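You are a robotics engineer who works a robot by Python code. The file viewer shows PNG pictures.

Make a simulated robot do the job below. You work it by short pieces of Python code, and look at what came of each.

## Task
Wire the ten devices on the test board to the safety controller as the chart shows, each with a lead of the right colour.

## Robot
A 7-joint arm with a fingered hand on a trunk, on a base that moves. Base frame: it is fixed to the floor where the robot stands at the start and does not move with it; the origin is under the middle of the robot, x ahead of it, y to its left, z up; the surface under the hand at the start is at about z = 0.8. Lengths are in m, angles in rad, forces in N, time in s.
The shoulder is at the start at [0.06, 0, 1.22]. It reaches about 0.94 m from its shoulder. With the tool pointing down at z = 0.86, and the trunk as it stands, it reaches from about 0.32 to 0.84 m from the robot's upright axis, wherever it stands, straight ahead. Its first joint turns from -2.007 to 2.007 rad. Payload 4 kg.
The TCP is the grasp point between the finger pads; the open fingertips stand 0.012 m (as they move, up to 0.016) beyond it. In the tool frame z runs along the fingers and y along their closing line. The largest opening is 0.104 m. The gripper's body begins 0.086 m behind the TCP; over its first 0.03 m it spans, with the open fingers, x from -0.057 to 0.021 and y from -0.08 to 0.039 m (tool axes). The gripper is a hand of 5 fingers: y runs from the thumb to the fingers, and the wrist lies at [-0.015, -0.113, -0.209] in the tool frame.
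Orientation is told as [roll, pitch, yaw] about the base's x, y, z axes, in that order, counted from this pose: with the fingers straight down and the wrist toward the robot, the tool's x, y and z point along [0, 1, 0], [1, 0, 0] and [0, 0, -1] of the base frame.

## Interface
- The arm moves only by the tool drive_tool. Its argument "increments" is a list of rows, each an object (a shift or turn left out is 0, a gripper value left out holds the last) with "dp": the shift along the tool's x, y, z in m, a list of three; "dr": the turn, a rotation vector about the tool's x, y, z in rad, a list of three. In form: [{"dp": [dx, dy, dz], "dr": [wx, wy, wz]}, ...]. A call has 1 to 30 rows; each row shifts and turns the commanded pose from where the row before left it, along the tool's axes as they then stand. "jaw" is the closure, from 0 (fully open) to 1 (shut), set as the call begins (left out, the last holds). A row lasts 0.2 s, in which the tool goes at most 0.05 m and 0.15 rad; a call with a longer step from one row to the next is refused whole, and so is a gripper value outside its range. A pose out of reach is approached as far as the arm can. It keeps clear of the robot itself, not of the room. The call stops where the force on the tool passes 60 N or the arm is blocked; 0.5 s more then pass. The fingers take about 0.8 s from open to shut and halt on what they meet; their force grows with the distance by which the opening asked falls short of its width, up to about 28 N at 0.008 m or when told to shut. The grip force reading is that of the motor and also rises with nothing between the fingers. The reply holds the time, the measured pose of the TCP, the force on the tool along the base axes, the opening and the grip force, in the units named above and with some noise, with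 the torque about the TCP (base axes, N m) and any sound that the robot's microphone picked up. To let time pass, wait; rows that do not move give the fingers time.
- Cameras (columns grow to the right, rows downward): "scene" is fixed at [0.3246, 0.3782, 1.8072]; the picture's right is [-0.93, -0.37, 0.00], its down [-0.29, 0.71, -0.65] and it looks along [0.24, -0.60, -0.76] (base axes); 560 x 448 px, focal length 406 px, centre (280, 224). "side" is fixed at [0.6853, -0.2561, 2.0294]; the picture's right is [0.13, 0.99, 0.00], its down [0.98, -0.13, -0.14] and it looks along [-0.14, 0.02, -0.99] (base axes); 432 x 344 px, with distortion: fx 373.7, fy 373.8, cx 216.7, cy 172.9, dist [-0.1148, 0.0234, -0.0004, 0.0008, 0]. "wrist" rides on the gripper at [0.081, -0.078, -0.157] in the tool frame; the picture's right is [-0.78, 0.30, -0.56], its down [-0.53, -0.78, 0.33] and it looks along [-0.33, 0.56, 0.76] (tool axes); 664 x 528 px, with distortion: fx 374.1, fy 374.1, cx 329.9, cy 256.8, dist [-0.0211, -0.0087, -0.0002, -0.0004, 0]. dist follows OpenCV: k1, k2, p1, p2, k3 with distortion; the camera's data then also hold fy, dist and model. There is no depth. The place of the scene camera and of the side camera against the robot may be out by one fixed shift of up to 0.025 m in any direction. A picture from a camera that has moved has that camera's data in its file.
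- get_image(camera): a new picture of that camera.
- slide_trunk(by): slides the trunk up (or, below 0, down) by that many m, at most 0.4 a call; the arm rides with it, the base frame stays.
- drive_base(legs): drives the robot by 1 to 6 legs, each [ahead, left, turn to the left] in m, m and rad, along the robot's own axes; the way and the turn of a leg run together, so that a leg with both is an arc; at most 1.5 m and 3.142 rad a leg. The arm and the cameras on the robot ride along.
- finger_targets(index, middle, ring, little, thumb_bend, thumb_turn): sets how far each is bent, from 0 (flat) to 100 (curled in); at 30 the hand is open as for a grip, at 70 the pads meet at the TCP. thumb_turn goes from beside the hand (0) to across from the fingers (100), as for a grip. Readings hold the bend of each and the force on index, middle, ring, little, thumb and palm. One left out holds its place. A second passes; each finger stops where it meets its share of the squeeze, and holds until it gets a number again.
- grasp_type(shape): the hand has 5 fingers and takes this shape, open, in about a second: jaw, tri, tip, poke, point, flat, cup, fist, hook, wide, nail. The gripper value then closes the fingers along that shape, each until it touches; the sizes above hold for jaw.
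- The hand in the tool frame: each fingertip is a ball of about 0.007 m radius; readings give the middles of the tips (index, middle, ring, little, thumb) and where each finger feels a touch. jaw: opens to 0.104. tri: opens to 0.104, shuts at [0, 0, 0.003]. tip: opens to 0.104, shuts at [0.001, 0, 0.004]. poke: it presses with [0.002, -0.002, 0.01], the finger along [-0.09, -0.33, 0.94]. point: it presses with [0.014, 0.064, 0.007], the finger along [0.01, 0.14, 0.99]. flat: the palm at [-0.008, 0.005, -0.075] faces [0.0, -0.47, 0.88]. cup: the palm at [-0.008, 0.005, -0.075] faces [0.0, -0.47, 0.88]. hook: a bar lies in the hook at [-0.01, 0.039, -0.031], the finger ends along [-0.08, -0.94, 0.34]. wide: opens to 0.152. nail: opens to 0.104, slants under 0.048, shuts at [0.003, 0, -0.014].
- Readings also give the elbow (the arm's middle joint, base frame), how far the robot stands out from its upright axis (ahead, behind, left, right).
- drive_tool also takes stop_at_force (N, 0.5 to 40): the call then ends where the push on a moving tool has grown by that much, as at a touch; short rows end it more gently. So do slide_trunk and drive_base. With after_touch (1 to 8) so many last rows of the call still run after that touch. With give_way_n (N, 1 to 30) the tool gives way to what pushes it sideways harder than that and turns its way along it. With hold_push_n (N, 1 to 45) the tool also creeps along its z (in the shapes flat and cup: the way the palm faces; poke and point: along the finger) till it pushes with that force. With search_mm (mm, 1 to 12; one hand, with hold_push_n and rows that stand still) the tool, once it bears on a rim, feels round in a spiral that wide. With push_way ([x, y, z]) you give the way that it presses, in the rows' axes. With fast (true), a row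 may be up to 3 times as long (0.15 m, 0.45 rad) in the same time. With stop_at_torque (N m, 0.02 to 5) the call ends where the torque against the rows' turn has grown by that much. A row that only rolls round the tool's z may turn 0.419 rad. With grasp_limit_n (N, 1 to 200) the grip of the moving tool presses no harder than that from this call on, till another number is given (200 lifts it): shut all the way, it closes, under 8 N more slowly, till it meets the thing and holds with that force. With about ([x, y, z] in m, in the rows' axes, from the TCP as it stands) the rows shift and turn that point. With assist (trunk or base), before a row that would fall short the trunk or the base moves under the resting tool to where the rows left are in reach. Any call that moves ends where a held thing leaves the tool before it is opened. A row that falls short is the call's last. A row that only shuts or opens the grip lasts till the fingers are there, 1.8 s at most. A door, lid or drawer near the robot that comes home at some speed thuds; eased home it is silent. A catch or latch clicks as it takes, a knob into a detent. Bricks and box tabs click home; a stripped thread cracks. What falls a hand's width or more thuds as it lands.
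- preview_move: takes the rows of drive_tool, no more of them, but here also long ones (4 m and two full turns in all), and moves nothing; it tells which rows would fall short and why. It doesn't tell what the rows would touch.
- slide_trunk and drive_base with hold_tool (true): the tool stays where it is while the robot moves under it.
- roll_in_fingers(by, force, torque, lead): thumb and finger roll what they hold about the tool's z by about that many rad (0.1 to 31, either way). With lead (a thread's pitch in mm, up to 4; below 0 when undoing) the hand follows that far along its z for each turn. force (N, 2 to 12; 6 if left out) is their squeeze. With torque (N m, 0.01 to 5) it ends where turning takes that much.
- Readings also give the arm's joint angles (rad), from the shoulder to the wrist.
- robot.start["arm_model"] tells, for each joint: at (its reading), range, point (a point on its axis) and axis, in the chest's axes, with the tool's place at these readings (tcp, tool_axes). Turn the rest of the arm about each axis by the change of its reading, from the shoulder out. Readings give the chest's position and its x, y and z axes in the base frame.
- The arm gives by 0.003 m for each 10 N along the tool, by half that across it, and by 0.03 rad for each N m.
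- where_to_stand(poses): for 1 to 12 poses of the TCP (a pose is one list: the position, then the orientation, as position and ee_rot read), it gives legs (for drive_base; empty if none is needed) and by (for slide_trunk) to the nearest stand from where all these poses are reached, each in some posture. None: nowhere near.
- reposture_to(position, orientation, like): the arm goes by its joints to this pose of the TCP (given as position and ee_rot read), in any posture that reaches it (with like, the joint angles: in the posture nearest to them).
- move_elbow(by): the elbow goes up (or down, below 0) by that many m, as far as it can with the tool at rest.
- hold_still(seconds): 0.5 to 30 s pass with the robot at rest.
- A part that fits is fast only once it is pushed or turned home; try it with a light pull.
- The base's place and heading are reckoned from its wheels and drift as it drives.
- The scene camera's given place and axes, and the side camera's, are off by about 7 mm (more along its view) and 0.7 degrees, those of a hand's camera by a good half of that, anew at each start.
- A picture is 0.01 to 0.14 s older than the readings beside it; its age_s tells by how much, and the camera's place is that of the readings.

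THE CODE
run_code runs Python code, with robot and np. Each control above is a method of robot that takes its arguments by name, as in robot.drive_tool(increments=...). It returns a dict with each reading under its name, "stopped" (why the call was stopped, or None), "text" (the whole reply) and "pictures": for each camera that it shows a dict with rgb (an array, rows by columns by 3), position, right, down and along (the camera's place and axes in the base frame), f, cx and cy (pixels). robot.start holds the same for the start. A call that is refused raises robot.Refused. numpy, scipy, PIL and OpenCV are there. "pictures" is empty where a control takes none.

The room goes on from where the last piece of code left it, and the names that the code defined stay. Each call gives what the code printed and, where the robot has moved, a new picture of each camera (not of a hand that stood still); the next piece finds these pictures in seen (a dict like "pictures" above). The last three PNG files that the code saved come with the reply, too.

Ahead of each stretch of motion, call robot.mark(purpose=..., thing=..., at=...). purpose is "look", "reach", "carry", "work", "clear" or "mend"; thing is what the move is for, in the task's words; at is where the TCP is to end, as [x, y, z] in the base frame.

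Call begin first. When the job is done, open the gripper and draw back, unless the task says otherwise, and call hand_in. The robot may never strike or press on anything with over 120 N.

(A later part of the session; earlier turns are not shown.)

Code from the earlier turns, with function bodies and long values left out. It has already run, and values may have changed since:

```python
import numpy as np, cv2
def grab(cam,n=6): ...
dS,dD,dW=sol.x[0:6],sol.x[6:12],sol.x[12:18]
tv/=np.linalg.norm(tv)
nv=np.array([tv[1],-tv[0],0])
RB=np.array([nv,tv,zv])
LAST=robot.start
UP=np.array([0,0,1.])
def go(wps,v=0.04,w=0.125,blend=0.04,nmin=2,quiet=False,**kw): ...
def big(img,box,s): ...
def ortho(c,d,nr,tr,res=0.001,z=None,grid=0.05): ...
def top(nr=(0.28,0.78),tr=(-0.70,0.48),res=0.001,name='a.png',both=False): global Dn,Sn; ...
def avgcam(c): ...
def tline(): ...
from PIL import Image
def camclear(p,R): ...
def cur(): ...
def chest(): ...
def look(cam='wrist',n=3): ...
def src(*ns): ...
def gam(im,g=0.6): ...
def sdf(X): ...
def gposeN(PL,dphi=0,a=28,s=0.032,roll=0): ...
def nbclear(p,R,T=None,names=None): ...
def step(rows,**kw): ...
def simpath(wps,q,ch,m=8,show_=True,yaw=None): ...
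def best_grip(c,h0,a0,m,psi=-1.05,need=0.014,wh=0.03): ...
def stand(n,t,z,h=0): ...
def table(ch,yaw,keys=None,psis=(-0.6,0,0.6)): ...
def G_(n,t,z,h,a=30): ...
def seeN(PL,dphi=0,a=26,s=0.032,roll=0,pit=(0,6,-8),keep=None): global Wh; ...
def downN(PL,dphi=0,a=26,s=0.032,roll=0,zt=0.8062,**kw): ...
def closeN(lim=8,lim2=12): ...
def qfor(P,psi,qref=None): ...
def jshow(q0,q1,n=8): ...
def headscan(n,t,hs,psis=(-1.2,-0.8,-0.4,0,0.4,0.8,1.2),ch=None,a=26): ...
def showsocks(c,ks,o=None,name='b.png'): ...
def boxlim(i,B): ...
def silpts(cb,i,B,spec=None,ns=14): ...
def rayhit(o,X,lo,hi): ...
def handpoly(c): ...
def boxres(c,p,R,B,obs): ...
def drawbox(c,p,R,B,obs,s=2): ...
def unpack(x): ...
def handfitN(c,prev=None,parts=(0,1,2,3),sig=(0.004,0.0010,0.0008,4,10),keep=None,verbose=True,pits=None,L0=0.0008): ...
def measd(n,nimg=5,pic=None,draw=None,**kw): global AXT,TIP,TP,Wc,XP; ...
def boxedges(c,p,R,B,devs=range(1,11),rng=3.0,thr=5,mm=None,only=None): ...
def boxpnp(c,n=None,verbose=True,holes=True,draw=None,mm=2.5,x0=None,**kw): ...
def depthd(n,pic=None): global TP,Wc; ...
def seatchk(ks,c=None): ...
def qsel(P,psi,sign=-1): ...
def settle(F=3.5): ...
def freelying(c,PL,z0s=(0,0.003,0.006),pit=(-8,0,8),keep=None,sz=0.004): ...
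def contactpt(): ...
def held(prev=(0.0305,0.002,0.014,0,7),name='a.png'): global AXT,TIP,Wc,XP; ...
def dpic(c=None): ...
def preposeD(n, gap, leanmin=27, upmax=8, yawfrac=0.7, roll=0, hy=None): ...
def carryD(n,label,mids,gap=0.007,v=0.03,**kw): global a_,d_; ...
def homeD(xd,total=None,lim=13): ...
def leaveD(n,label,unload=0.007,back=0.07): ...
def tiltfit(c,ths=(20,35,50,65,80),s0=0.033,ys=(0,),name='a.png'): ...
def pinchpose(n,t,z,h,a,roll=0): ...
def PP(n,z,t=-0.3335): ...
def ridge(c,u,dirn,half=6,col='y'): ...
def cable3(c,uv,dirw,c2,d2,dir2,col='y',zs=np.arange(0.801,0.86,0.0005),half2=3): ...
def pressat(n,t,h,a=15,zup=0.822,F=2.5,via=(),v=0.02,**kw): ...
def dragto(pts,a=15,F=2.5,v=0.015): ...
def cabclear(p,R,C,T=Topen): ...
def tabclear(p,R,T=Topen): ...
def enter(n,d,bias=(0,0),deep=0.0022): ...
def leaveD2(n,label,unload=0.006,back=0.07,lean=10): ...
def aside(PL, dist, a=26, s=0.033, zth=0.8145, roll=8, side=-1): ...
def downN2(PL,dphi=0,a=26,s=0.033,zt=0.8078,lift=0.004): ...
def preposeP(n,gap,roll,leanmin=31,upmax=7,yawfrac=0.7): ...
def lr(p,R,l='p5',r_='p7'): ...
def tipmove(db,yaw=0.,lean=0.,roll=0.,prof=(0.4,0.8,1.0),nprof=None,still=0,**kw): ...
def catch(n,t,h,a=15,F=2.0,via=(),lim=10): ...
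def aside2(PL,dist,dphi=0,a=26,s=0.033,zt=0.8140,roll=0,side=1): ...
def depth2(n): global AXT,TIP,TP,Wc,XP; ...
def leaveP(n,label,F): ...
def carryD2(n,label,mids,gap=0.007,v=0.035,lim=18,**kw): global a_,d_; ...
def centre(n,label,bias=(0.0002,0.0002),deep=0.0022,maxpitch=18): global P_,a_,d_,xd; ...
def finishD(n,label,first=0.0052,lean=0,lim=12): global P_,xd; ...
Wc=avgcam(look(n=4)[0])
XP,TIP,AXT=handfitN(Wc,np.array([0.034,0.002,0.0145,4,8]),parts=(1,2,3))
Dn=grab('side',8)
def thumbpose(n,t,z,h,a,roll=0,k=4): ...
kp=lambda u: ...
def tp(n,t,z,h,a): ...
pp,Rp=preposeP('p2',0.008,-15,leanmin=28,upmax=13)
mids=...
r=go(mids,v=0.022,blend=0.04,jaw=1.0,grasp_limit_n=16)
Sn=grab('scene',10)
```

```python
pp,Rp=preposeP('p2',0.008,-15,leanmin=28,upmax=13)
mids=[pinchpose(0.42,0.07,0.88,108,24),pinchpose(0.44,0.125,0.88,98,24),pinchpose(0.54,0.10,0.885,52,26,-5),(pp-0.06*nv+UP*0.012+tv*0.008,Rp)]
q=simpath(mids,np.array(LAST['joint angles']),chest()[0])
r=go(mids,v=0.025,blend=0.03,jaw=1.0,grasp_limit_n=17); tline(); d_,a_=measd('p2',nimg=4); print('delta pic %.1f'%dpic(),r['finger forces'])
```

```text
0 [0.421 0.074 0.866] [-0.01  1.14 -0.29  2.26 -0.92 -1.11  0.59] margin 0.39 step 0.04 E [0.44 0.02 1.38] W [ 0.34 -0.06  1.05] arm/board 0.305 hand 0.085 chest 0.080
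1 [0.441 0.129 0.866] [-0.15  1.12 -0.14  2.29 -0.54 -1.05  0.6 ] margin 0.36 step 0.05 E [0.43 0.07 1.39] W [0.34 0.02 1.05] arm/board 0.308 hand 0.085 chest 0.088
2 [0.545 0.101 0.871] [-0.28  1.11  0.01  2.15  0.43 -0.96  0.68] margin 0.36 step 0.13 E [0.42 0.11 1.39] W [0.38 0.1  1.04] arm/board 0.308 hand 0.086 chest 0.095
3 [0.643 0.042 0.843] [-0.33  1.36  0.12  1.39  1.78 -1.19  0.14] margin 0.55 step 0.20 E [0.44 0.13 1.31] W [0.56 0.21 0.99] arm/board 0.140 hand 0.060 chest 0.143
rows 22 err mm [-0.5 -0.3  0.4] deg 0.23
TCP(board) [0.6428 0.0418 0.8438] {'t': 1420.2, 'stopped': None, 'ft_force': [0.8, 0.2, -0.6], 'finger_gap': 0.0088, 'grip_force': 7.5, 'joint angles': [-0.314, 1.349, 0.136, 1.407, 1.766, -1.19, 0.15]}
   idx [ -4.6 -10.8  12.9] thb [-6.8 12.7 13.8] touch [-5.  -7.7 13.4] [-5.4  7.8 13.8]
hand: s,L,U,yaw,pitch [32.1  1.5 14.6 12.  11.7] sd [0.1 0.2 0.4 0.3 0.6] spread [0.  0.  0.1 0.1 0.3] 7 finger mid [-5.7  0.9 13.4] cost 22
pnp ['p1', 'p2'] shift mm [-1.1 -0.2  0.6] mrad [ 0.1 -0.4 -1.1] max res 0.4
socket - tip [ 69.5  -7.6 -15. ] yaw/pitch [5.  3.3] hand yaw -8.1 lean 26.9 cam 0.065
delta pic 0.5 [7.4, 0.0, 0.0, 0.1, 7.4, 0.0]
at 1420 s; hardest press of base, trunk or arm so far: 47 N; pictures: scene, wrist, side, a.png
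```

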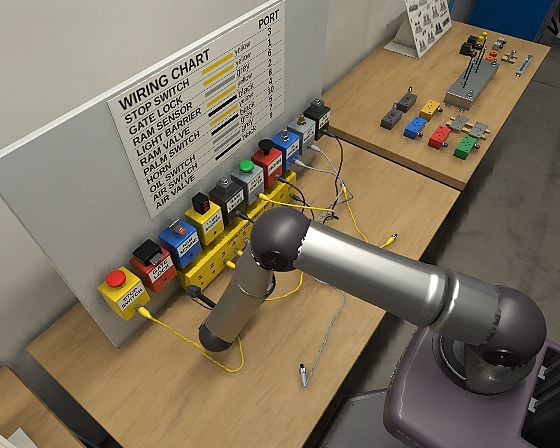

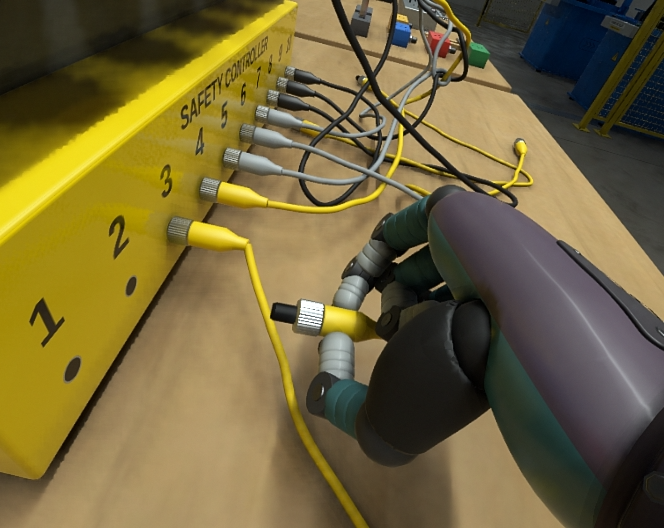

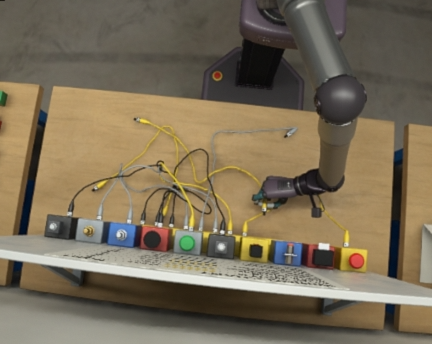

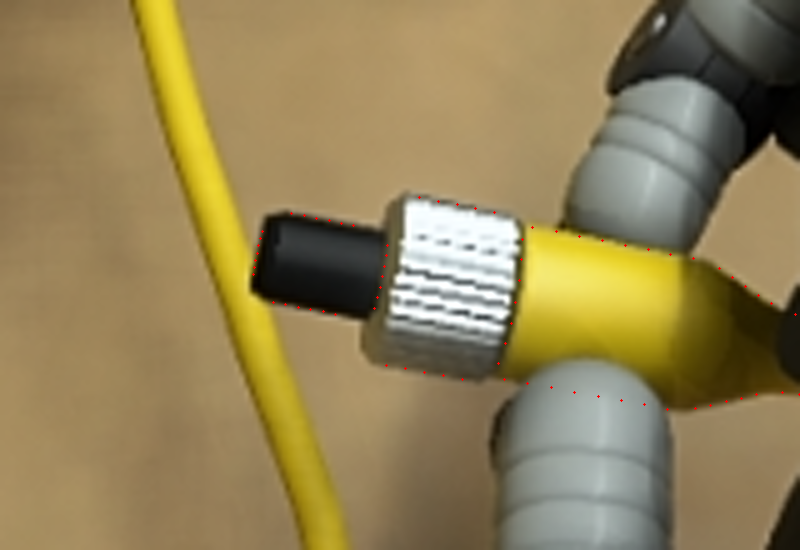

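```python
pp,Rp=preposeP('p2',0.007,-13,leanmin=32,upmax=13,yawfrac=0.6); print('cam',camclear(pp,Rp),nbclear(pp,Rp),nbclear(pp+nv*0.019+UP*0.003,Rp))
r=go([(pp-0.025*nv+UP*0.013+tv*0.003,Rp),(pp-0.008*nv+UP*0.004,Rp),(pp,Rp)],v=0.012,blend=0.008); d_,a_=measd('p2',nimg=4); print('delta pic %.1f'%dpic(),r['finger forces'])
```

```text
cam 0.01778750831630151 (5.5, 'index') (3.9, 'index')
rows 8 err mm [1.7 1.  0.3] deg 0.22
TCP(board) [0.7076 0.0344 0.8281] {'t': 1422.1, 'stopped': None, 'ft_force': [-0.3, -0.4, 0.3], 'finger_gap': 0.0088, 'grip_force': 7.8, 'joint angles': [-0.293, 1.45, 0.089, 1.201, 1.728, -1.127, 0.101]}
hand: s,L,U,yaw,pitch [32.2  1.2 14.1 12.  11.4] sd [0.1 0.2 0.4 0.3 0.6] spread [0.  0.  0.  0.  0.1] 6 finger mid [-5.7  0.9 13.4] cost 21
pnp ['p1', 'p2'] shift mm [-1.3 -0.7 -0. ] mrad [ 0.4 -0.1 -1. ] max res 0.3
socket - tip [ 7.1 -0.3 -0.5] yaw/pitch [6.8 7.5] hand yaw -7.1 lean 31.3 cam 0.019
delta pic 0.4 [7.4, 0.0, 0.0, 0.1, 7.5, 0.0]
at 1422 s; hardest press of base, trunk or arm so far: 47 N; pictures: scene, wrist, side, a.png
```

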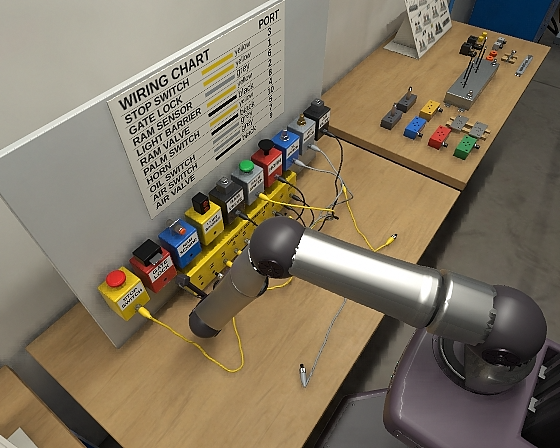

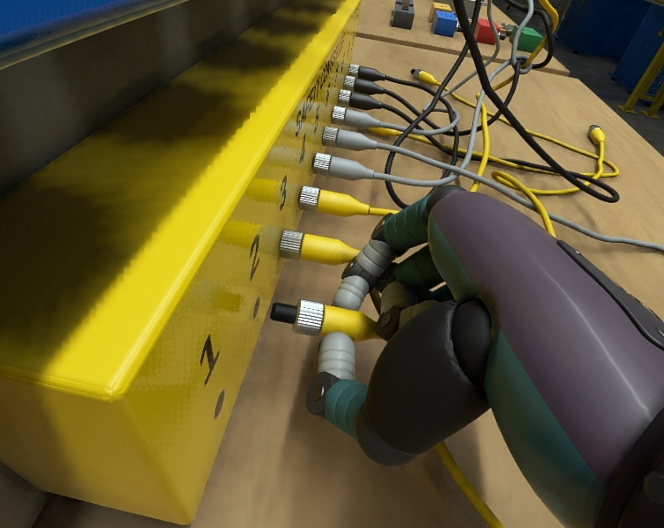

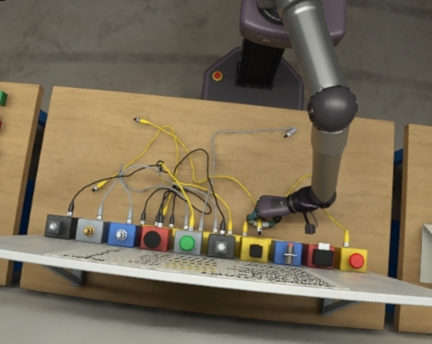

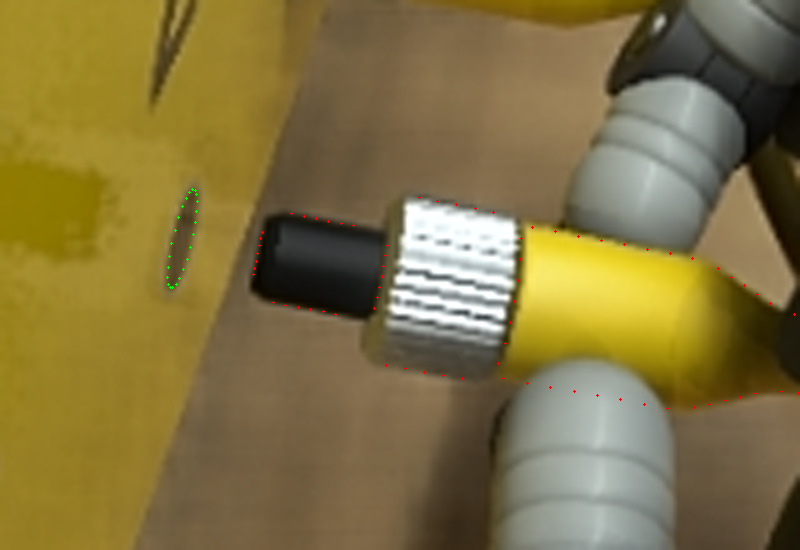

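```python
robot.mark(purpose='work',thing='yellow lead plug in port 2',at=[float(x) for x in cur()[0]+nv*0.018])
r=step([[0.003,-0.0002,-0.0004],[0.0028,0,0],[0.002,0,0],[0.0018,0,0]])
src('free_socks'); xd,P_=depth2('p2'); Image.fromarray(big(gam(Wc['rgb']),(240,270,330,340),10)).save('b.png')
```

```text
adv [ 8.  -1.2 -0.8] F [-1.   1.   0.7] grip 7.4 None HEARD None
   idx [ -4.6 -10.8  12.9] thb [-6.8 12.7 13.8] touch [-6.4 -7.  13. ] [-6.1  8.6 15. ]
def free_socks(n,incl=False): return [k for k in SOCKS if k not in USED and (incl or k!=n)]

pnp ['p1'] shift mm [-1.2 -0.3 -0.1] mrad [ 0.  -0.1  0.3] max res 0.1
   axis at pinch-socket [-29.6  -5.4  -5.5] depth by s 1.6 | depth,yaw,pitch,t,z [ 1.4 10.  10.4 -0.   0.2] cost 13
at 1423 s; hardest press of base, trunk or arm so far: 47 N; pictures: scene, wrist, side, a.png, b.png
```

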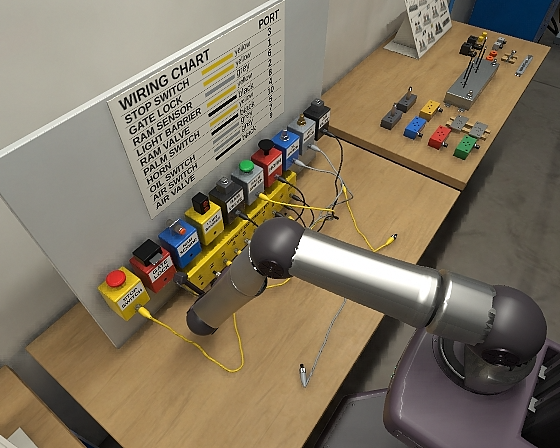

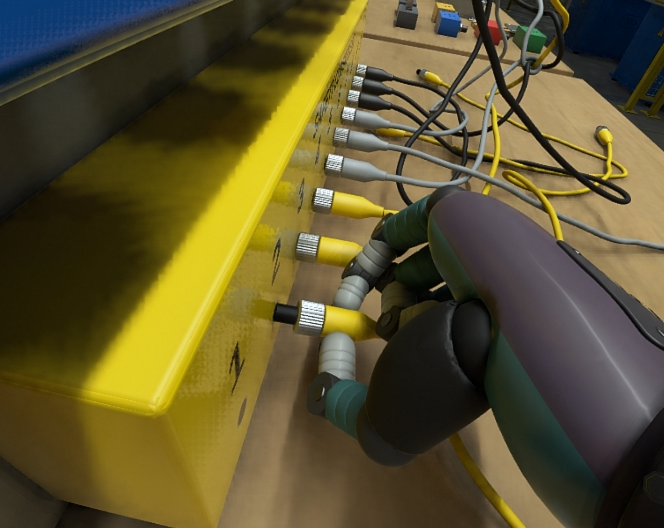

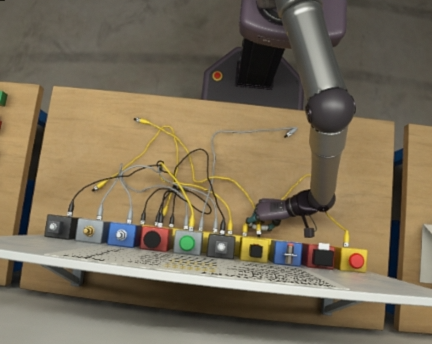

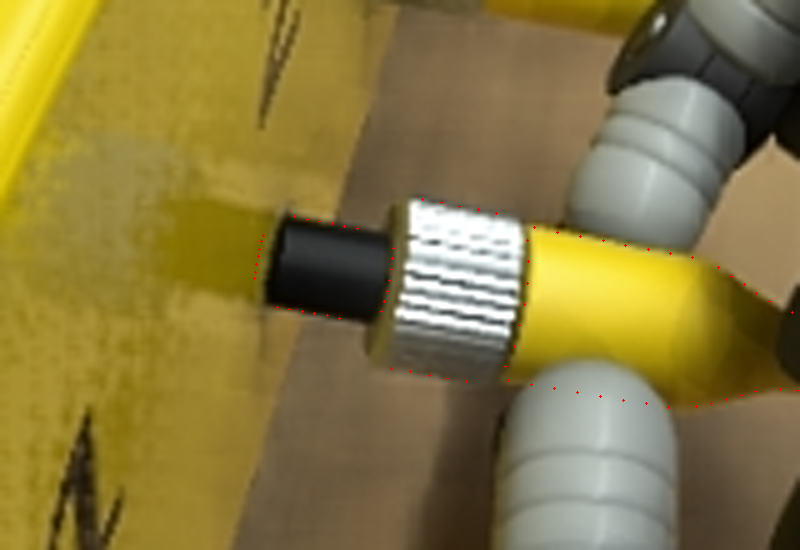

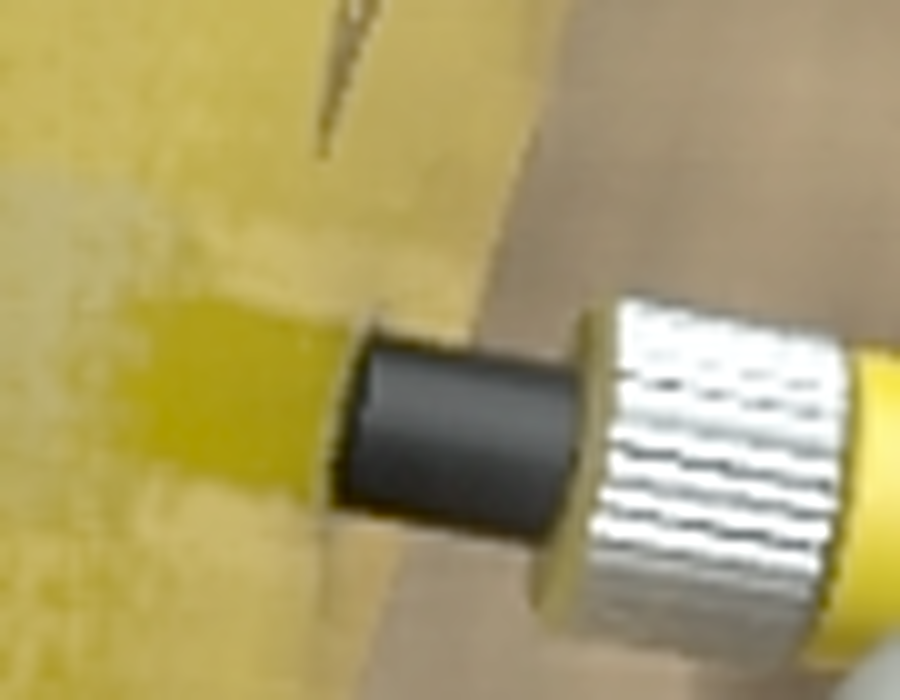

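```python
r=finishD('p2','yellow lead plug in port 2',lean=2,lim=14)
```

```text
pinch adv [3.1 5.  5.1] F [-4.4 -1.3 -1.9] grip 14.4 None HEARD None cam 0.010 (10.0, 'index')
   idx [ -5.3 -10.2  14. ] thb [-8.  14.3 13. ] touch [-5.2 -6.8 13. ] [-6.5  8.1 12.6]
pnp ['p1'] shift mm [-1.1 -0.2 -0.1] mrad [-0.  -0.1  0.3] max res 0.1
   axis at pinch-socket [-27.3  -0.    0.6] depth by s 4.9 | depth,yaw,pitch,t,z [ 4.   1.7  1.9 -0.3  0. ] cost 35
push 12.9 mm, t 0.0 z -0.5
adv [ 9.7 -0.8 -0.9] F [-15.   -2.    0.9] grip 14.3 None HEARD snap
   idx [ -5.3 -10.2  14. ] thb [-8.8 12.8 13.9] touch [-5.1 -6.7 12.9] [-7.3  8.4 13.1]
[15.1, 0.1, 0.0, 0.0, 14.3, 0.1]
adv [-2.5  1.2  1.3] F [-1.1 -0.6 -0.9] grip 6.5 None HEARD None
   idx [ -3.8 -11.4  13.5] thb [-7.1 12.1 13.5] touch [-3.3 -7.  13.4] [-6.7  8.7 14.1]
adv [-1.1 -1.4 13.2] F [-0.5 -0.1  0.1] grip 0.0 None HEARD None
[0.1, 0.1, 0.0, 0.0, 0.0, 0.1]
rows 5 err mm [-0.2  1.7 -3.4] deg 0.0
TCP(board) [0.67   0.0539 0.8878] {'t': 1430.4, 'stopped': None, 'ft_force': [0.1, -0.2, -0.2], 'finger_gap': 0.0204, 'grip_force': 0.1, 'joint angles': [-0.332, 1.262, 0.117, 1.443, 1.724, -1.173, 0.206]}
pnp ['p1', 'd3', 'd4'] shift mm [-1.6 -1.3  0.6] mrad [ 0.1 -2.4 -0.1] max res 0.2
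p2 depth,yaw,pitch,t,z [10.4  2.1  1.7 -0.3  0.1] cost -2
at 1430 s; hardest press of base, trunk or arm so far: 47 N; pictures: scene, wrist, side, a.png, b.png
```

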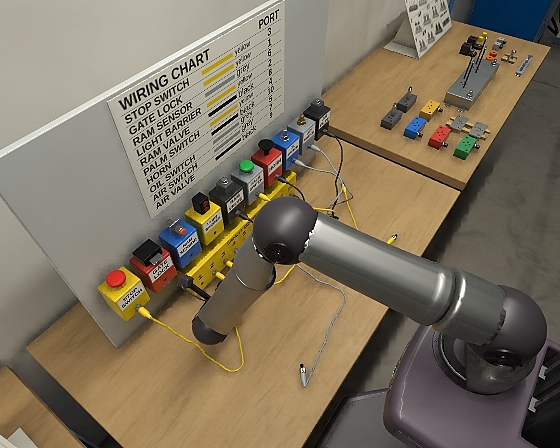

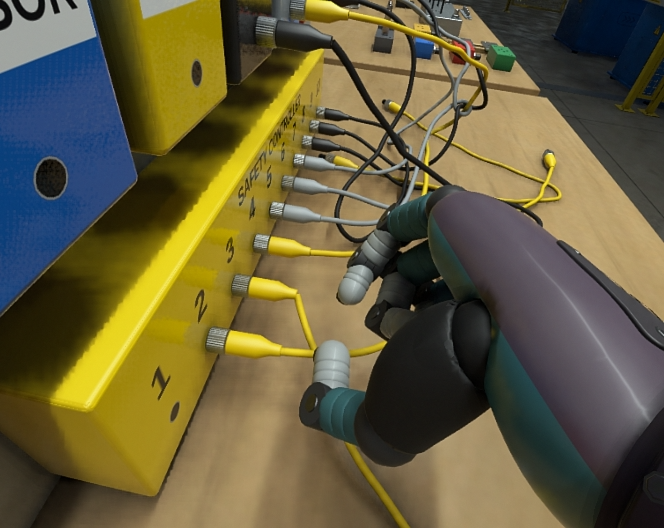

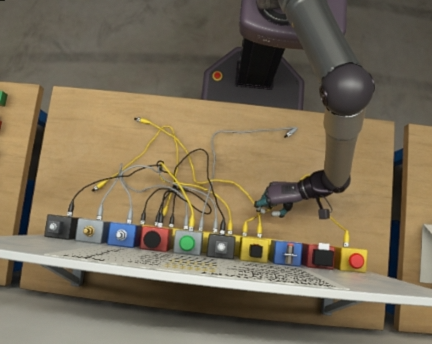

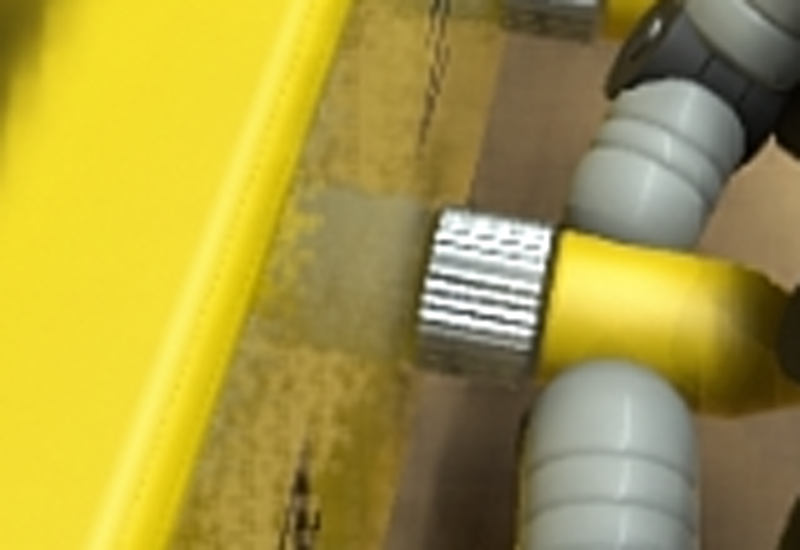

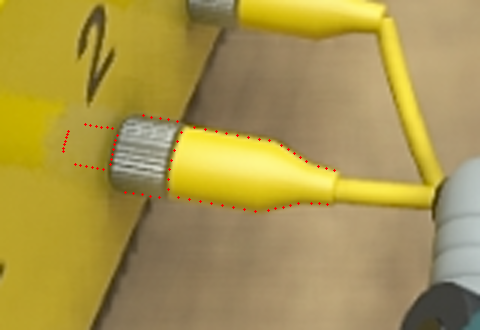

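```python
top(nr=(0.28,0.78),tr=(-0.62,0.22),res=0.00065,name='a.png')
c=avgcam(look(n=5)[0]); Image.fromarray(big(gam(c['rgb'],0.9),(310,60,590,250),5)).save('b.png')
ch=chest()[0]; print(RB@ch)
headscan(0.385,-0.41,[-130,-115,-100,-85,-70,-55],ch=ch)
```

```text
[0.0608 0.0197 1.2334]
-130  0.46/-0.00  0.11/-0.13 -0.28/ 0.00  0.11/ 0.15  0.46/ 0.28  0.34/ 0.34  0.19/ 0.19
-115  0.42/ 0.21  0.01/ 0.03 -0.15/-0.10  0.27/ 0.09  0.61/ 0.24  0.43/ 0.32  0.24/ 0.24
-100  0.38/ 0.41 -0.08/ 0.16  0.01/-0.12  0.46/ 0.07  0.74/ 0.22  0.52/ 0.28  0.29/ 0.27
 -85  0.38/ 0.61 -0.19/ 0.26  0.23/-0.13  0.71/ 0.11  0.85/ 0.22  0.59/ 0.24  0.34/ 0.18
 -70  0.46/ 0.88 -0.17/ 0.26  0.61/ 0.01  1.05/ 0.21  0.93/ 0.24  0.65/ 0.19  0.40/ 0.06
 -55  0.90/ 0.95  0.62/ 0.04  0.95/ 0.40  0.95/ 0.37  0.90/ 0.26  0.64/ 0.11  0.42/-0.08
at 1430 s; hardest press of base, trunk or arm so far: 47 N; pictures: a.png, b.png
```

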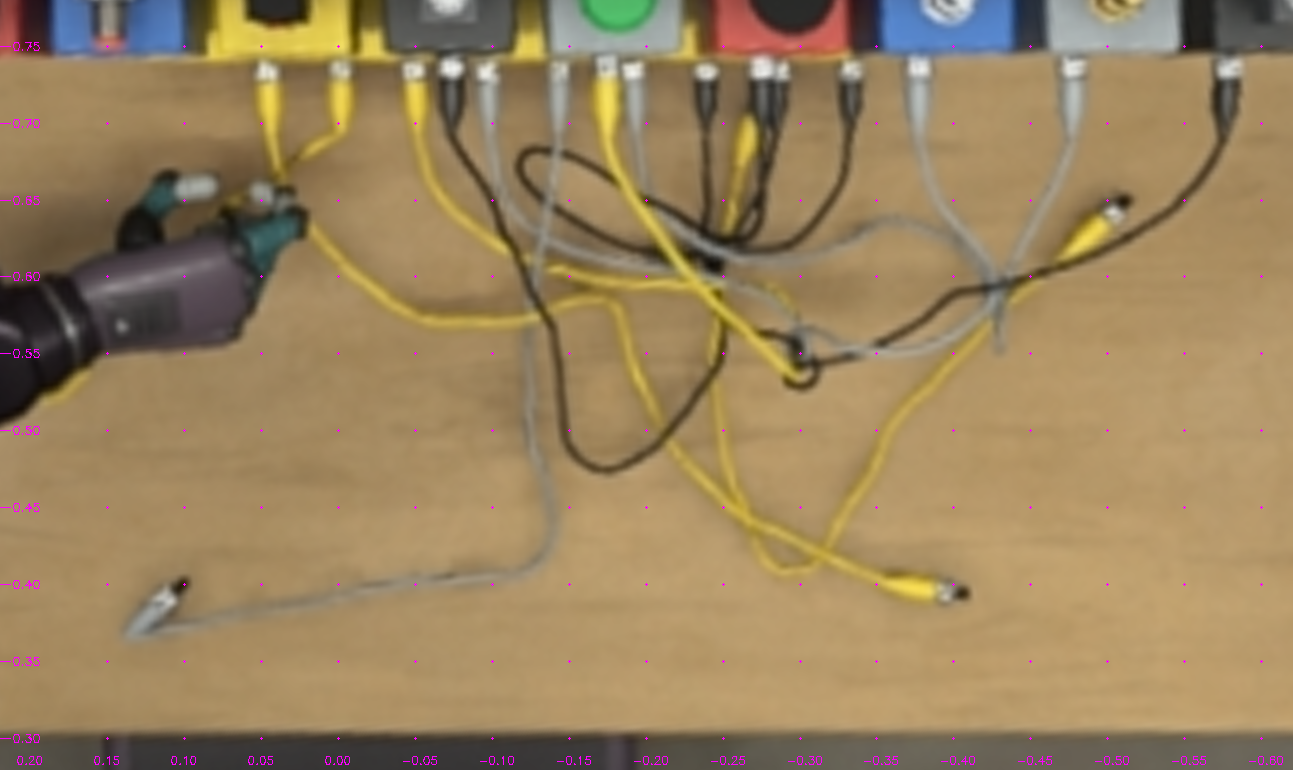

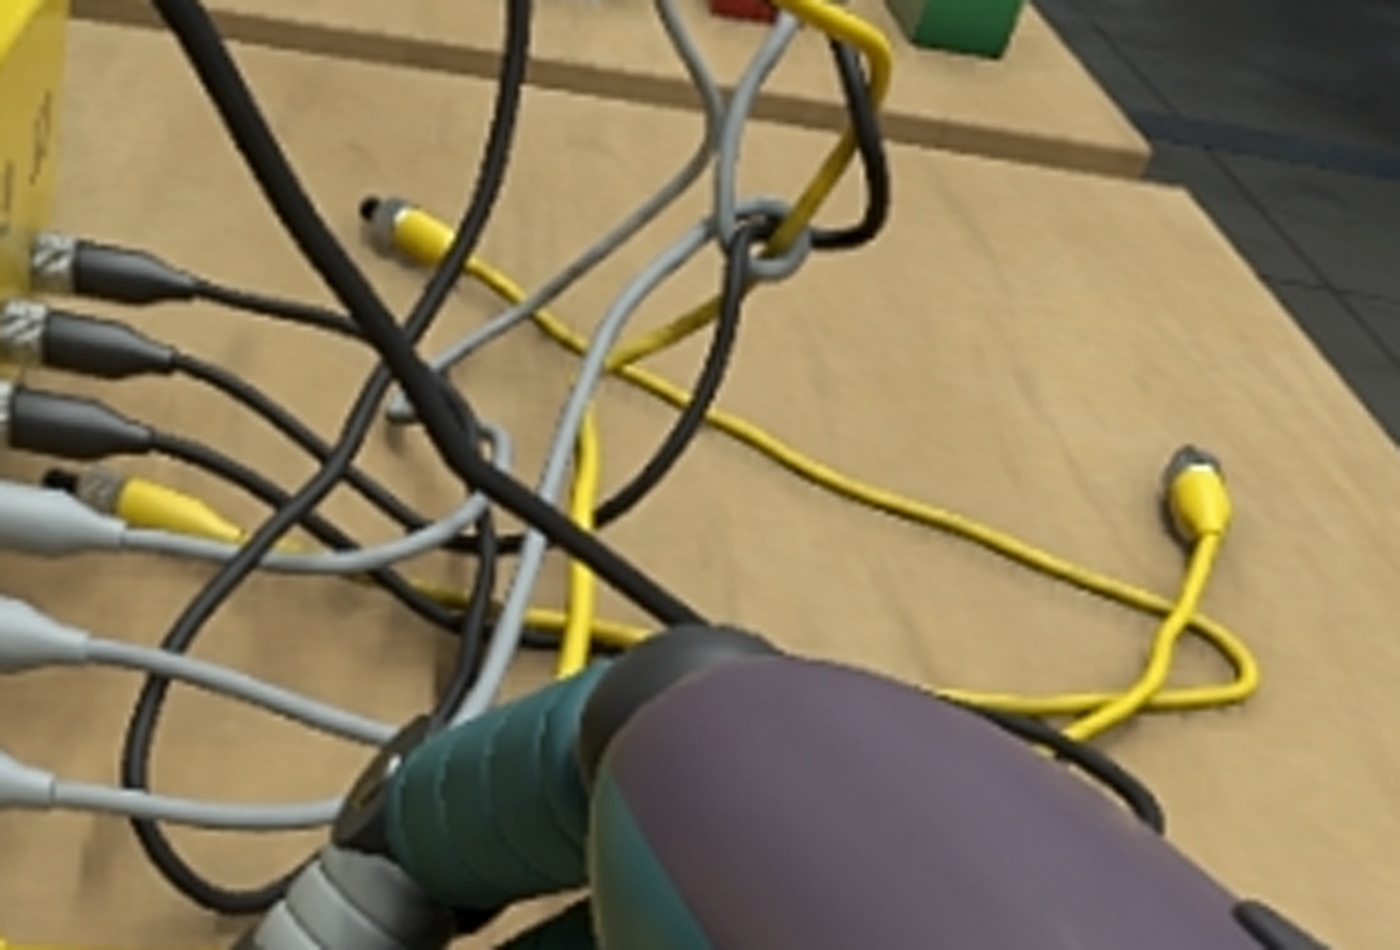

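```python
PL=np.array([0.393,-0.409,-97.]); g,R=gposeN(PL,12,26); hov=(g+UP*0.034,R)
wps=[pinchpose(0.52,0.03,0.93,-12,28,-5),pinchpose(0.41,-0.11,0.93,-38,26),pinchpose(0.385,-0.29,0.895,-68,26),hov]
q=simpath(wps+[(g,R)],np.array(LAST['joint angles']),chest()[0])
robot.mark(purpose='reach',thing='yellow lead from port 2',at=[float(x) for x in g])
r=go(wps,v=0.045,blend=0.04,jaw=0.80,grasp_limit_n=8); PL=seeN(PL,12,26)
```

```text
0 [0.524 0.028 0.916] [-0.28  1.    0.19  1.97  1.75 -1.04  0.46] margin 0.69 step 0.07 E [0.4  0.1  1.42] W [0.44 0.18 1.08] arm/board 0.149 hand 0.059 chest 0.186
1 [ 0.413 -0.112  0.916] [-0.01  0.92  0.07  2.22  1.76 -0.82  0.68] margin 0.44 step 0.04 E [0.4  0.02 1.45] W [0.4  0.04 1.1 ] arm/board 0.259 hand 0.133 chest 0.126
2 [ 0.386 -0.293  0.881] [ 0.43  1.06 -0.06  1.88  1.99 -0.78  0.39] margin 0.46 step 0.06 E [ 0.4  -0.11  1.4 ] W [ 0.45 -0.15  1.06] arm/board 0.243 hand 0.098 chest 0.127
3 [ 0.396 -0.382  0.828] [ 0.64  1.29 -0.01  1.44  2.21 -0.95  0.19] margin 0.65 step 0.06 E [ 0.39 -0.18  1.33] W [ 0.5  -0.27  1.01] arm/board 0.195 hand 0.045 chest 0.194
4 [ 0.396 -0.382  0.794] [ 0.64  1.38 -0.02  1.37  2.21 -0.94  0.21] margin 0.65 step 0.01 E [ 0.4  -0.18  1.3 ] W [ 0.5  -0.27  0.98] arm/board 0.195 hand 0.011 chest 0.209
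rows 16 err mm [ 1.9 -3.9  3.9] deg 0.46
TCP(board) [ 0.3982 -0.3858  0.832 ] {'t': 1434.8, 'stopped': None, 'ft_force': [-0.6, -0.6, -0.8], 'finger_gap': 0.0204, 'grip_force': 0.1, 'joint angles': [0.642, 1.276, -0.012, 1.452, 2.204, -0.949, 0.197]}
lying [ 3.9390e-01 -4.0710e-01 -9.8008e+01  1.3880e+00 -1.0000e-04] cost 46
shift [ 0.9  1.9 -1. ]
at 1435 s; hardest press of base, trunk or arm so far: 47 N; pictures: scene, wrist, side, a.png
```

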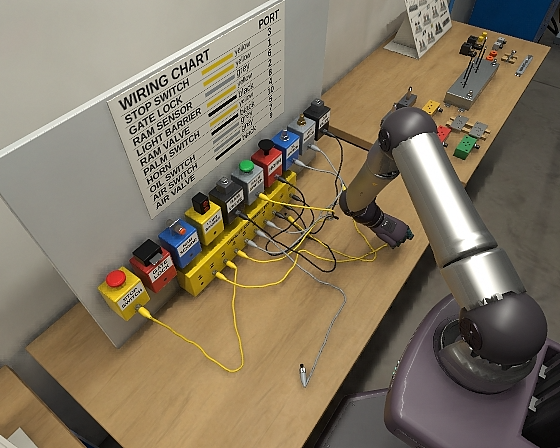

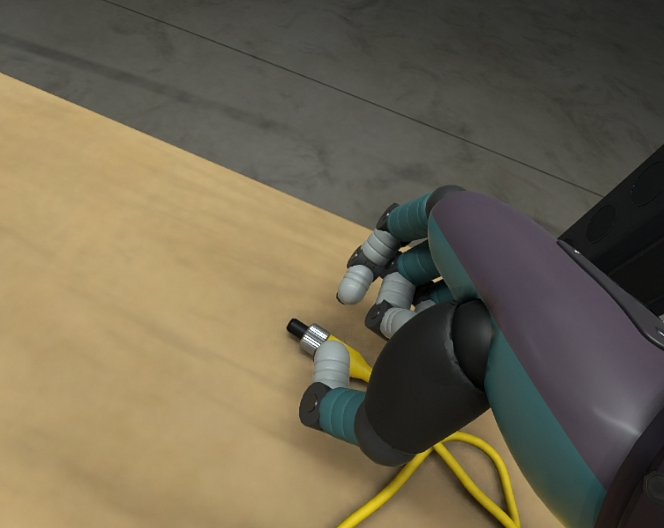

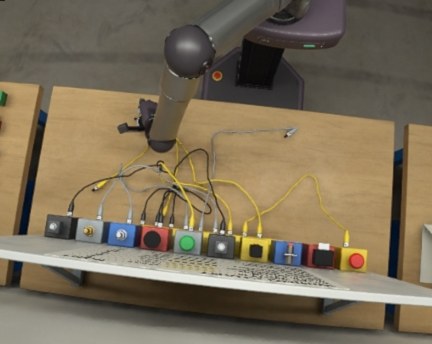

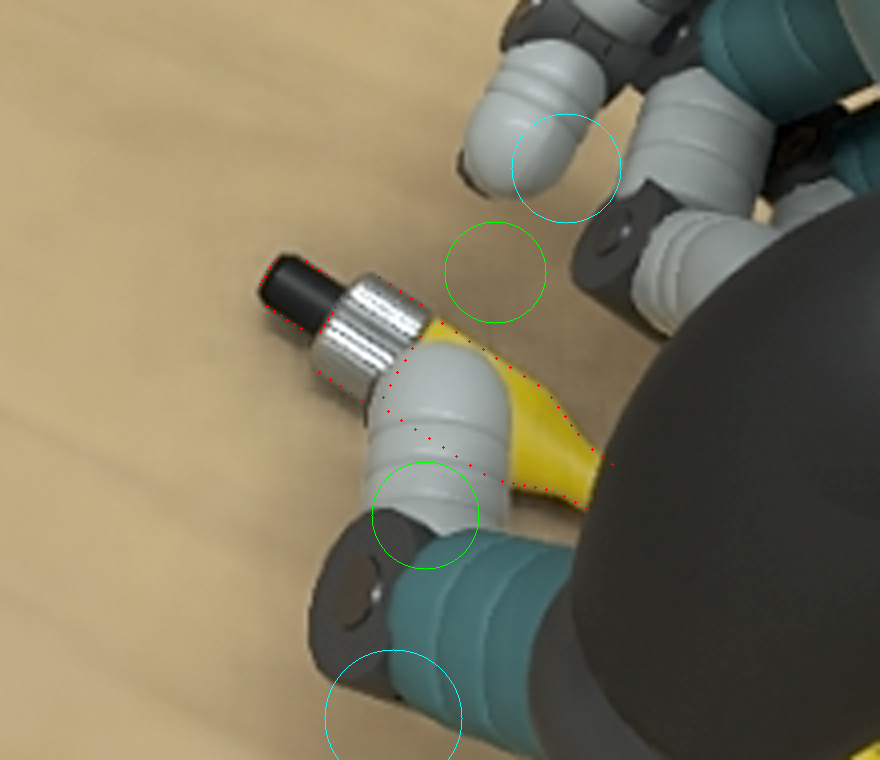

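```python
r=downN(PL,6,26,s=0.033,zt=0.8070); settle(F=2.8); r=closeN(); held(); print('delta pic %.1f'%dpic(), LAST['joint angles'])
```

```text
rows 7 err mm [ 1.1  1.  -0.7] deg 0.31
TCP(board) [ 0.3987 -0.3782  0.7925] {'t': 1436.7, 'stopped': None, 'ft_force': [-0.8, -1.2, 4.1], 'finger_gap': 0.021, 'grip_force': 0.1, 'joint angles': [0.648, 1.403, 0.007, 1.306, 2.292, -1.019, 0.225]}
F [-0.8, -1.2, 4.1] M [0.07, -0.03, -0.01] [1.5, 0.8, 0.1, 0.0, 1.8, 0.0] touch [[0.3774, -0.3725, 0.7986], [0.399, -0.3562, 0.8094], None, None, [0.4197, -0.3745, 0.7992]] tips [[0.3825, -0.3745, 0.8061], [0.4168, -0.3743, 0.8065]]
shut 8.1 0.0126 [7.6, 0.1, 0.1, 0.0, 5.6, 0.0] [-0.6, 0.8, 3.3] [0.8078 0.8093]
lift None 5.4 0.0096 [4.6, 0.0, 0.0, 0.0, 4.6, 0.0] [0.8171 0.8177]
   idx [ -3.8 -12.1  13.4] thb [-5.1 14.  14. ] touch [-4.  -7.1 13. ] [-6.2  8.2 13.3]
hand: s,L,U,yaw,pitch [31.2  2.4 16.6 -5.4  4.8] sd [0.1 0.2 0.4 0.3 0.5] spread [0. 0. 0. 0. 0.] 9 finger mid [-4.5  1.  13.7] cost 14
delta by touch -1.4
delta pic 0.9 [0.651, 1.375, 0.01, 1.328, 2.292, -1.023, 0.222]
at 1439 s; hardest press of base, trunk or arm so far: 47 N; pictures: scene, wrist, side, a.png
```

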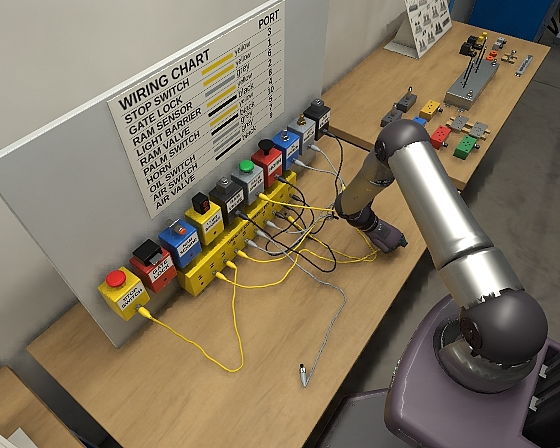

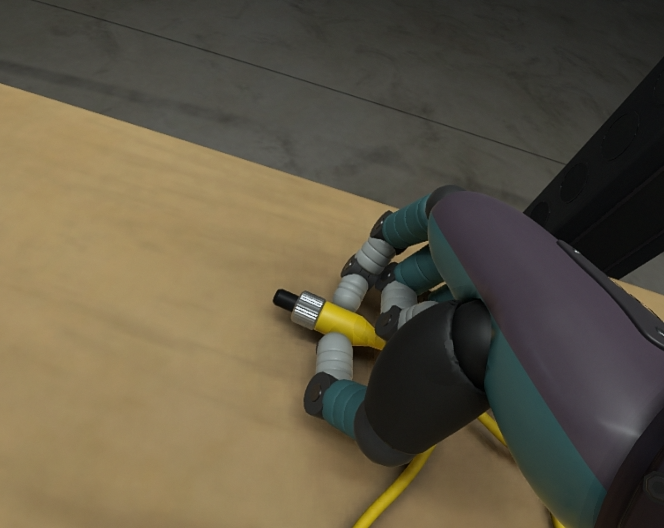

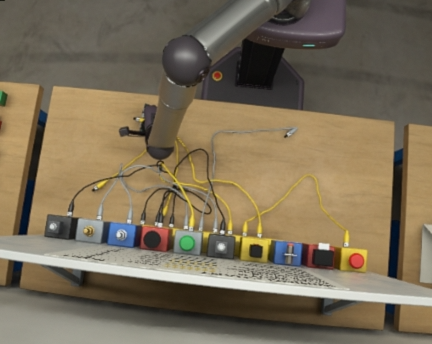

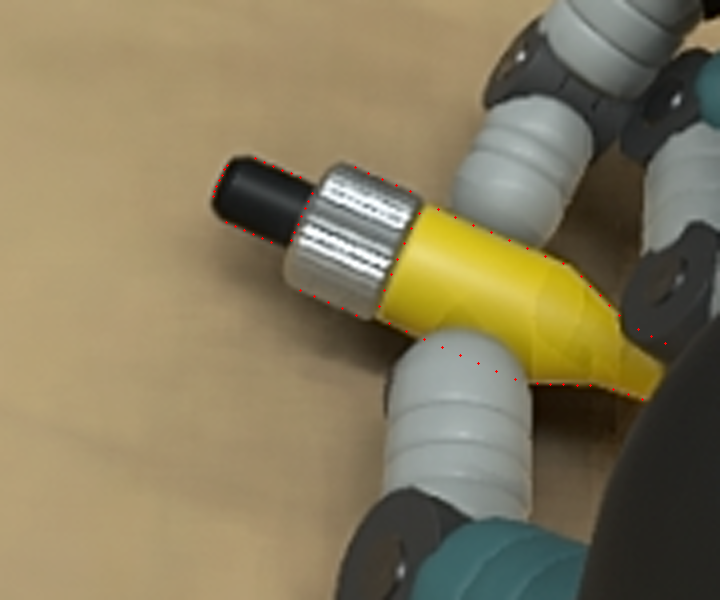

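```python
pp,Rp=preposeD('d4',0.007)
mids=[pinchpose(0.385,-0.355,0.86,-76,26),pinchpose(0.385,-0.25,0.90,-42,26),pinchpose(0.41,-0.10,0.92,-10,26),pinchpose(0.48,0.005,0.95,10,27)]
q=simpath(mids+[(pp-0.05*nv+UP*0.006,Rp),(pp,Rp)],np.array(LAST['joint angles']),chest()[0])
robot.mark(purpose='carry',thing='yellow lead plug to LIGHT BARRIER',at=[float(x) for x in pp])
r=go(mids,v=0.027,blend=0.04,jaw=1.0,grasp_limit_n=18); tline(); held(XP); print('delta pic %.1f'%dpic(),r['finger forces'])
top(nr=(0.28,0.78),tr=(-0.62,0.22),res=0.00065,name='b.png')
```

```text
0 [ 0.385 -0.358  0.846] [ 0.57  1.2  -0.06  1.65  2.08 -0.82  0.27] margin 0.59 step 0.04 E [ 0.4  -0.16  1.36] W [ 0.47 -0.23  1.03] arm/board 0.184 hand 0.028 chest 0.204
1 [ 0.386 -0.253  0.886] [ 0.21  1.04 -0.21  2.15  1.38 -0.6   0.79] margin 0.50 step 0.11 E [ 0.42 -0.04  1.41] W [ 0.38 -0.1   1.07] arm/board 0.235 hand 0.068 chest 0.133
2 [ 0.413 -0.101  0.906] [-0.08  0.99 -0.03  2.4   1.06 -0.84  1.01] margin 0.26 step 0.07 E [0.41 0.04 1.43] W [0.33 0.03 1.09] arm/board 0.313 hand 0.106 chest 0.080
3 [0.483 0.005 0.936] [-0.27  0.85  0.05  2.33  1.14 -0.83  0.74] margin 0.26 step 0.04 E [0.37 0.09 1.47] W [0.36 0.1  1.12] arm/board 0.337 hand 0.127 chest 0.083
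4 [0.654 0.01  0.977] [-0.19  0.86  0.05  1.8   1.69 -0.76  0.03] margin 0.38 step 0.09 E [0.38 0.07 1.46] W [0.54 0.12 1.15] arm/board 0.166 hand 0.089 chest 0.131
5 [0.704 0.01  0.971] [-0.15  0.95  0.07  1.61  1.76 -0.78 -0.12] margin 0.88 step 0.02 E [0.4  0.06 1.44] W [0.59 0.12 1.15] arm/board 0.117 hand 0.039 chest 0.260
rows 20 err mm [-0.8 -1.   1.1] deg 0.38
TCP(board) [0.4823 0.0036 0.937 ] {'t': 1444.6, 'stopped': None, 'ft_force': [0.0, -0.7, 0.7], 'finger_gap': 0.0094, 'grip_force': 7.9, 'joint angles': [-0.286, 0.841, 0.028, 2.335, 1.143, -0.812, 0.74]}
   idx [ -4.5 -12.1  14.1] thb [-6.  14.  15.1] touch [-4.6 -5.9 13.5] [-5.4  8.8 14.5]
hand: s,L,U,yaw,pitch [32.8  2.2 16.  -6.3 11.8] sd [0.1 0.2 0.4 0.3 0.7] spread [0.1 0.  0.1 1.3 2.8] 4 finger mid [-5.2  1.  14.6] cost 24
delta by touch -1.6
delta pic -0.3 [7.5, 0.0, 0.1, 0.0, 7.5, 0.1]
at 1445 s; hardest press of base, trunk or arm so far: 47 N; pictures: scene, wrist, side, a.png, b.png
```

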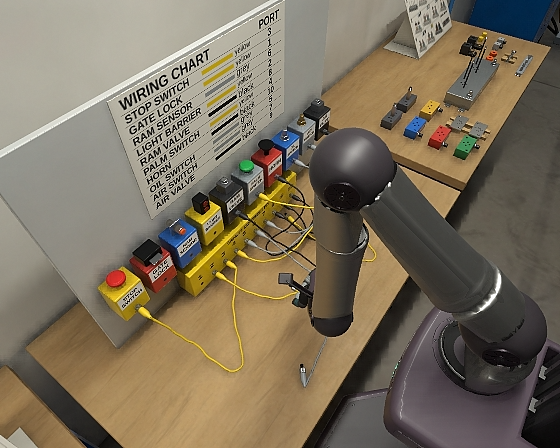

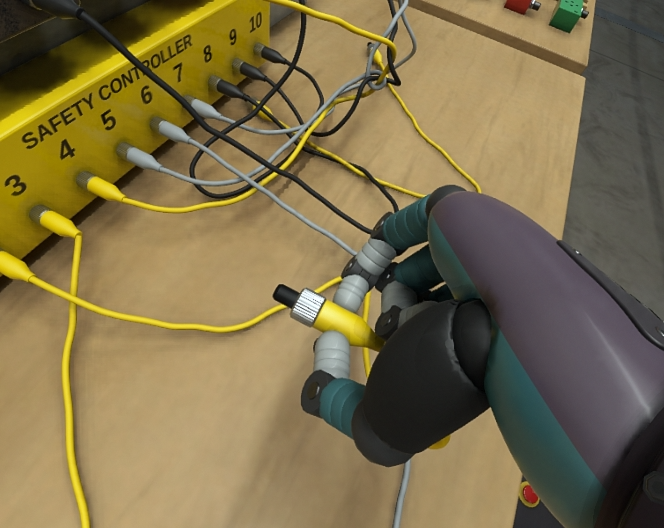

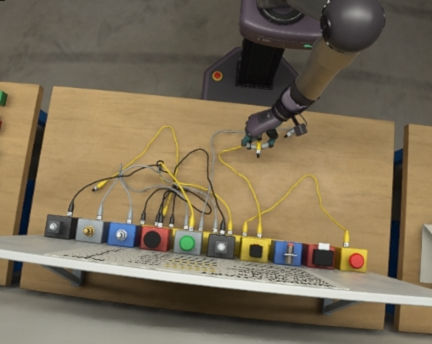

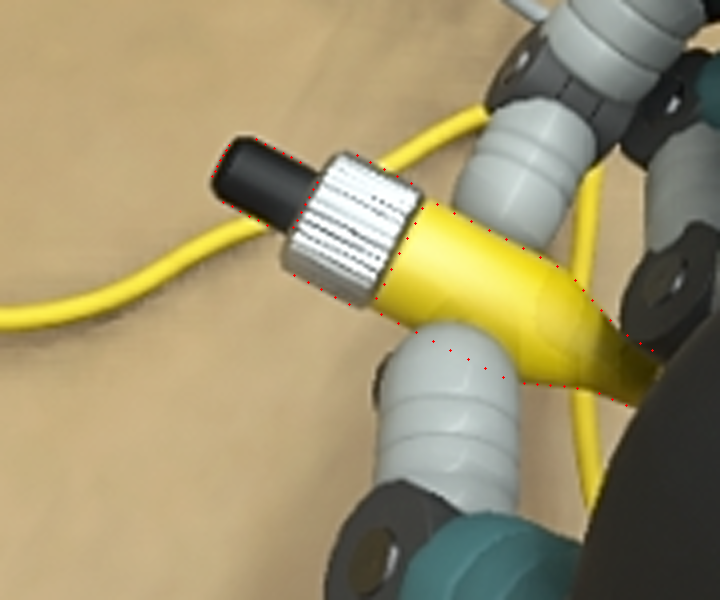

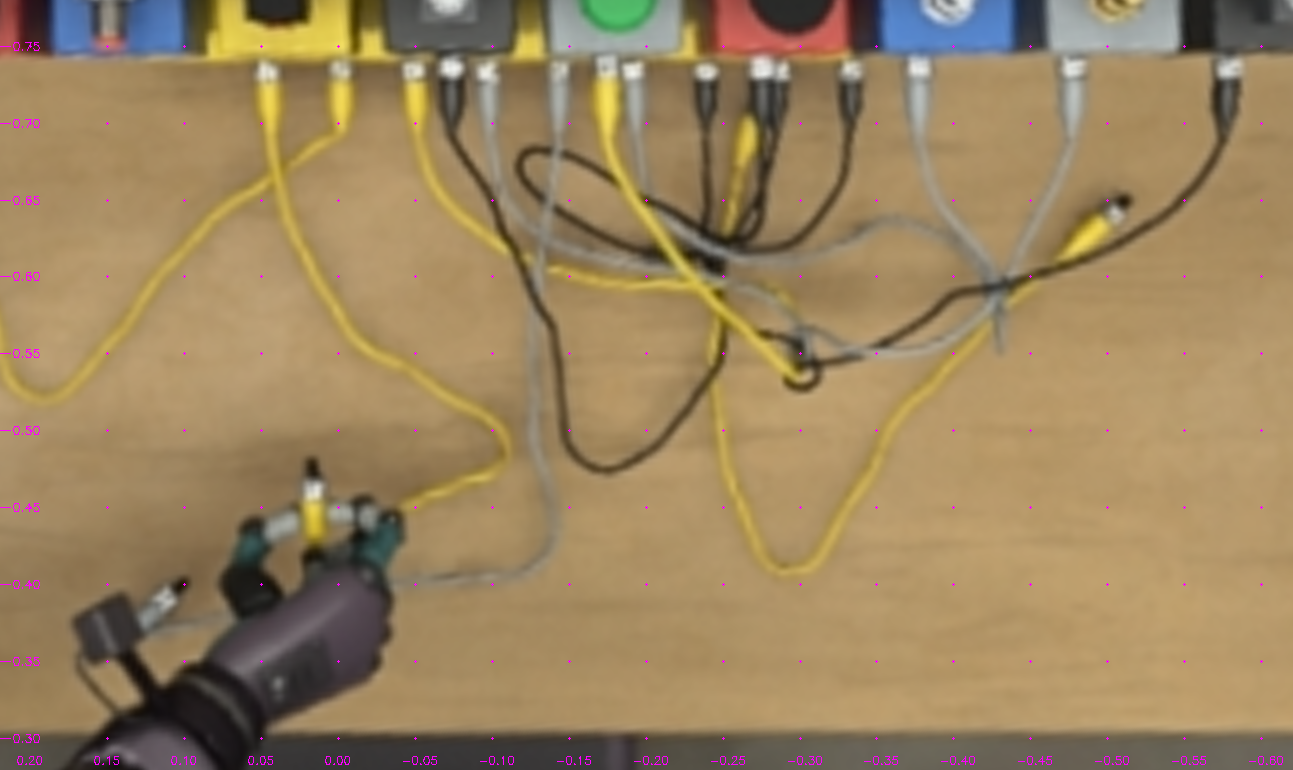

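```python
r=carryD2('d4','yellow lead plug to LIGHT BARRIER',[pinchpose(0.57,0.012,0.985,6,27)],v=0.028,leanmin=26)
print(LAST['ft_force'],LAST['finger forces'])
```

```text
clear 0.039 plugs (33.7, 'index')
end q [-0.15  0.95  0.07  1.6   1.81 -0.78 -0.2 ]
rows 10 err mm [ 0.6  1.4 -1.3] deg 0.31
TCP(board) [0.7039 0.0117 0.9676] {'t': 1447.2, 'stopped': None, 'ft_force': [-1.0, 0.9, 0.0], 'finger_gap': 0.0093, 'grip_force': 7.9, 'joint angles': [-0.152, 0.939, 0.07, 1.602, 1.806, -0.775, -0.19]}
   idx [ -4.5 -12.1  14.1] thb [-6.2 14.1 13.6] touch [-4.1 -6.3 13.7] [-5.4  8.9 14.2]
hand: s,L,U,yaw,pitch [32.9  2.1 15.2 -5.6  9.9] sd [0.1 0.2 0.3 0.3 0.6] spread [0. 0. 0. 0. 0.] 1 finger mid [-5.4  1.  13.9] cost 20
boxpnp n=127 score 111 holes {'d3': [-0.1, 0.7], 'd4': [0.2, -0.2]} shift [-1.9  0.3  1.2] mrad [-0.7  2.5  0.7] sd [0.05 0.06 0.09]
socket - tip [ 7.6 -1.9  1.9] yaw/pitch [-1.9  3. ] hand yaw 3.6 lean 26.1 cam 0.023
delta pic -0.2
[-1.0, 0.9, 0.0] [7.3, 0.1, 0.0, 0.0, 7.1, 0.0]
at 1447 s; hardest press of base, trunk or arm so far: 47 N; pictures: scene, wrist, side, a.png
```

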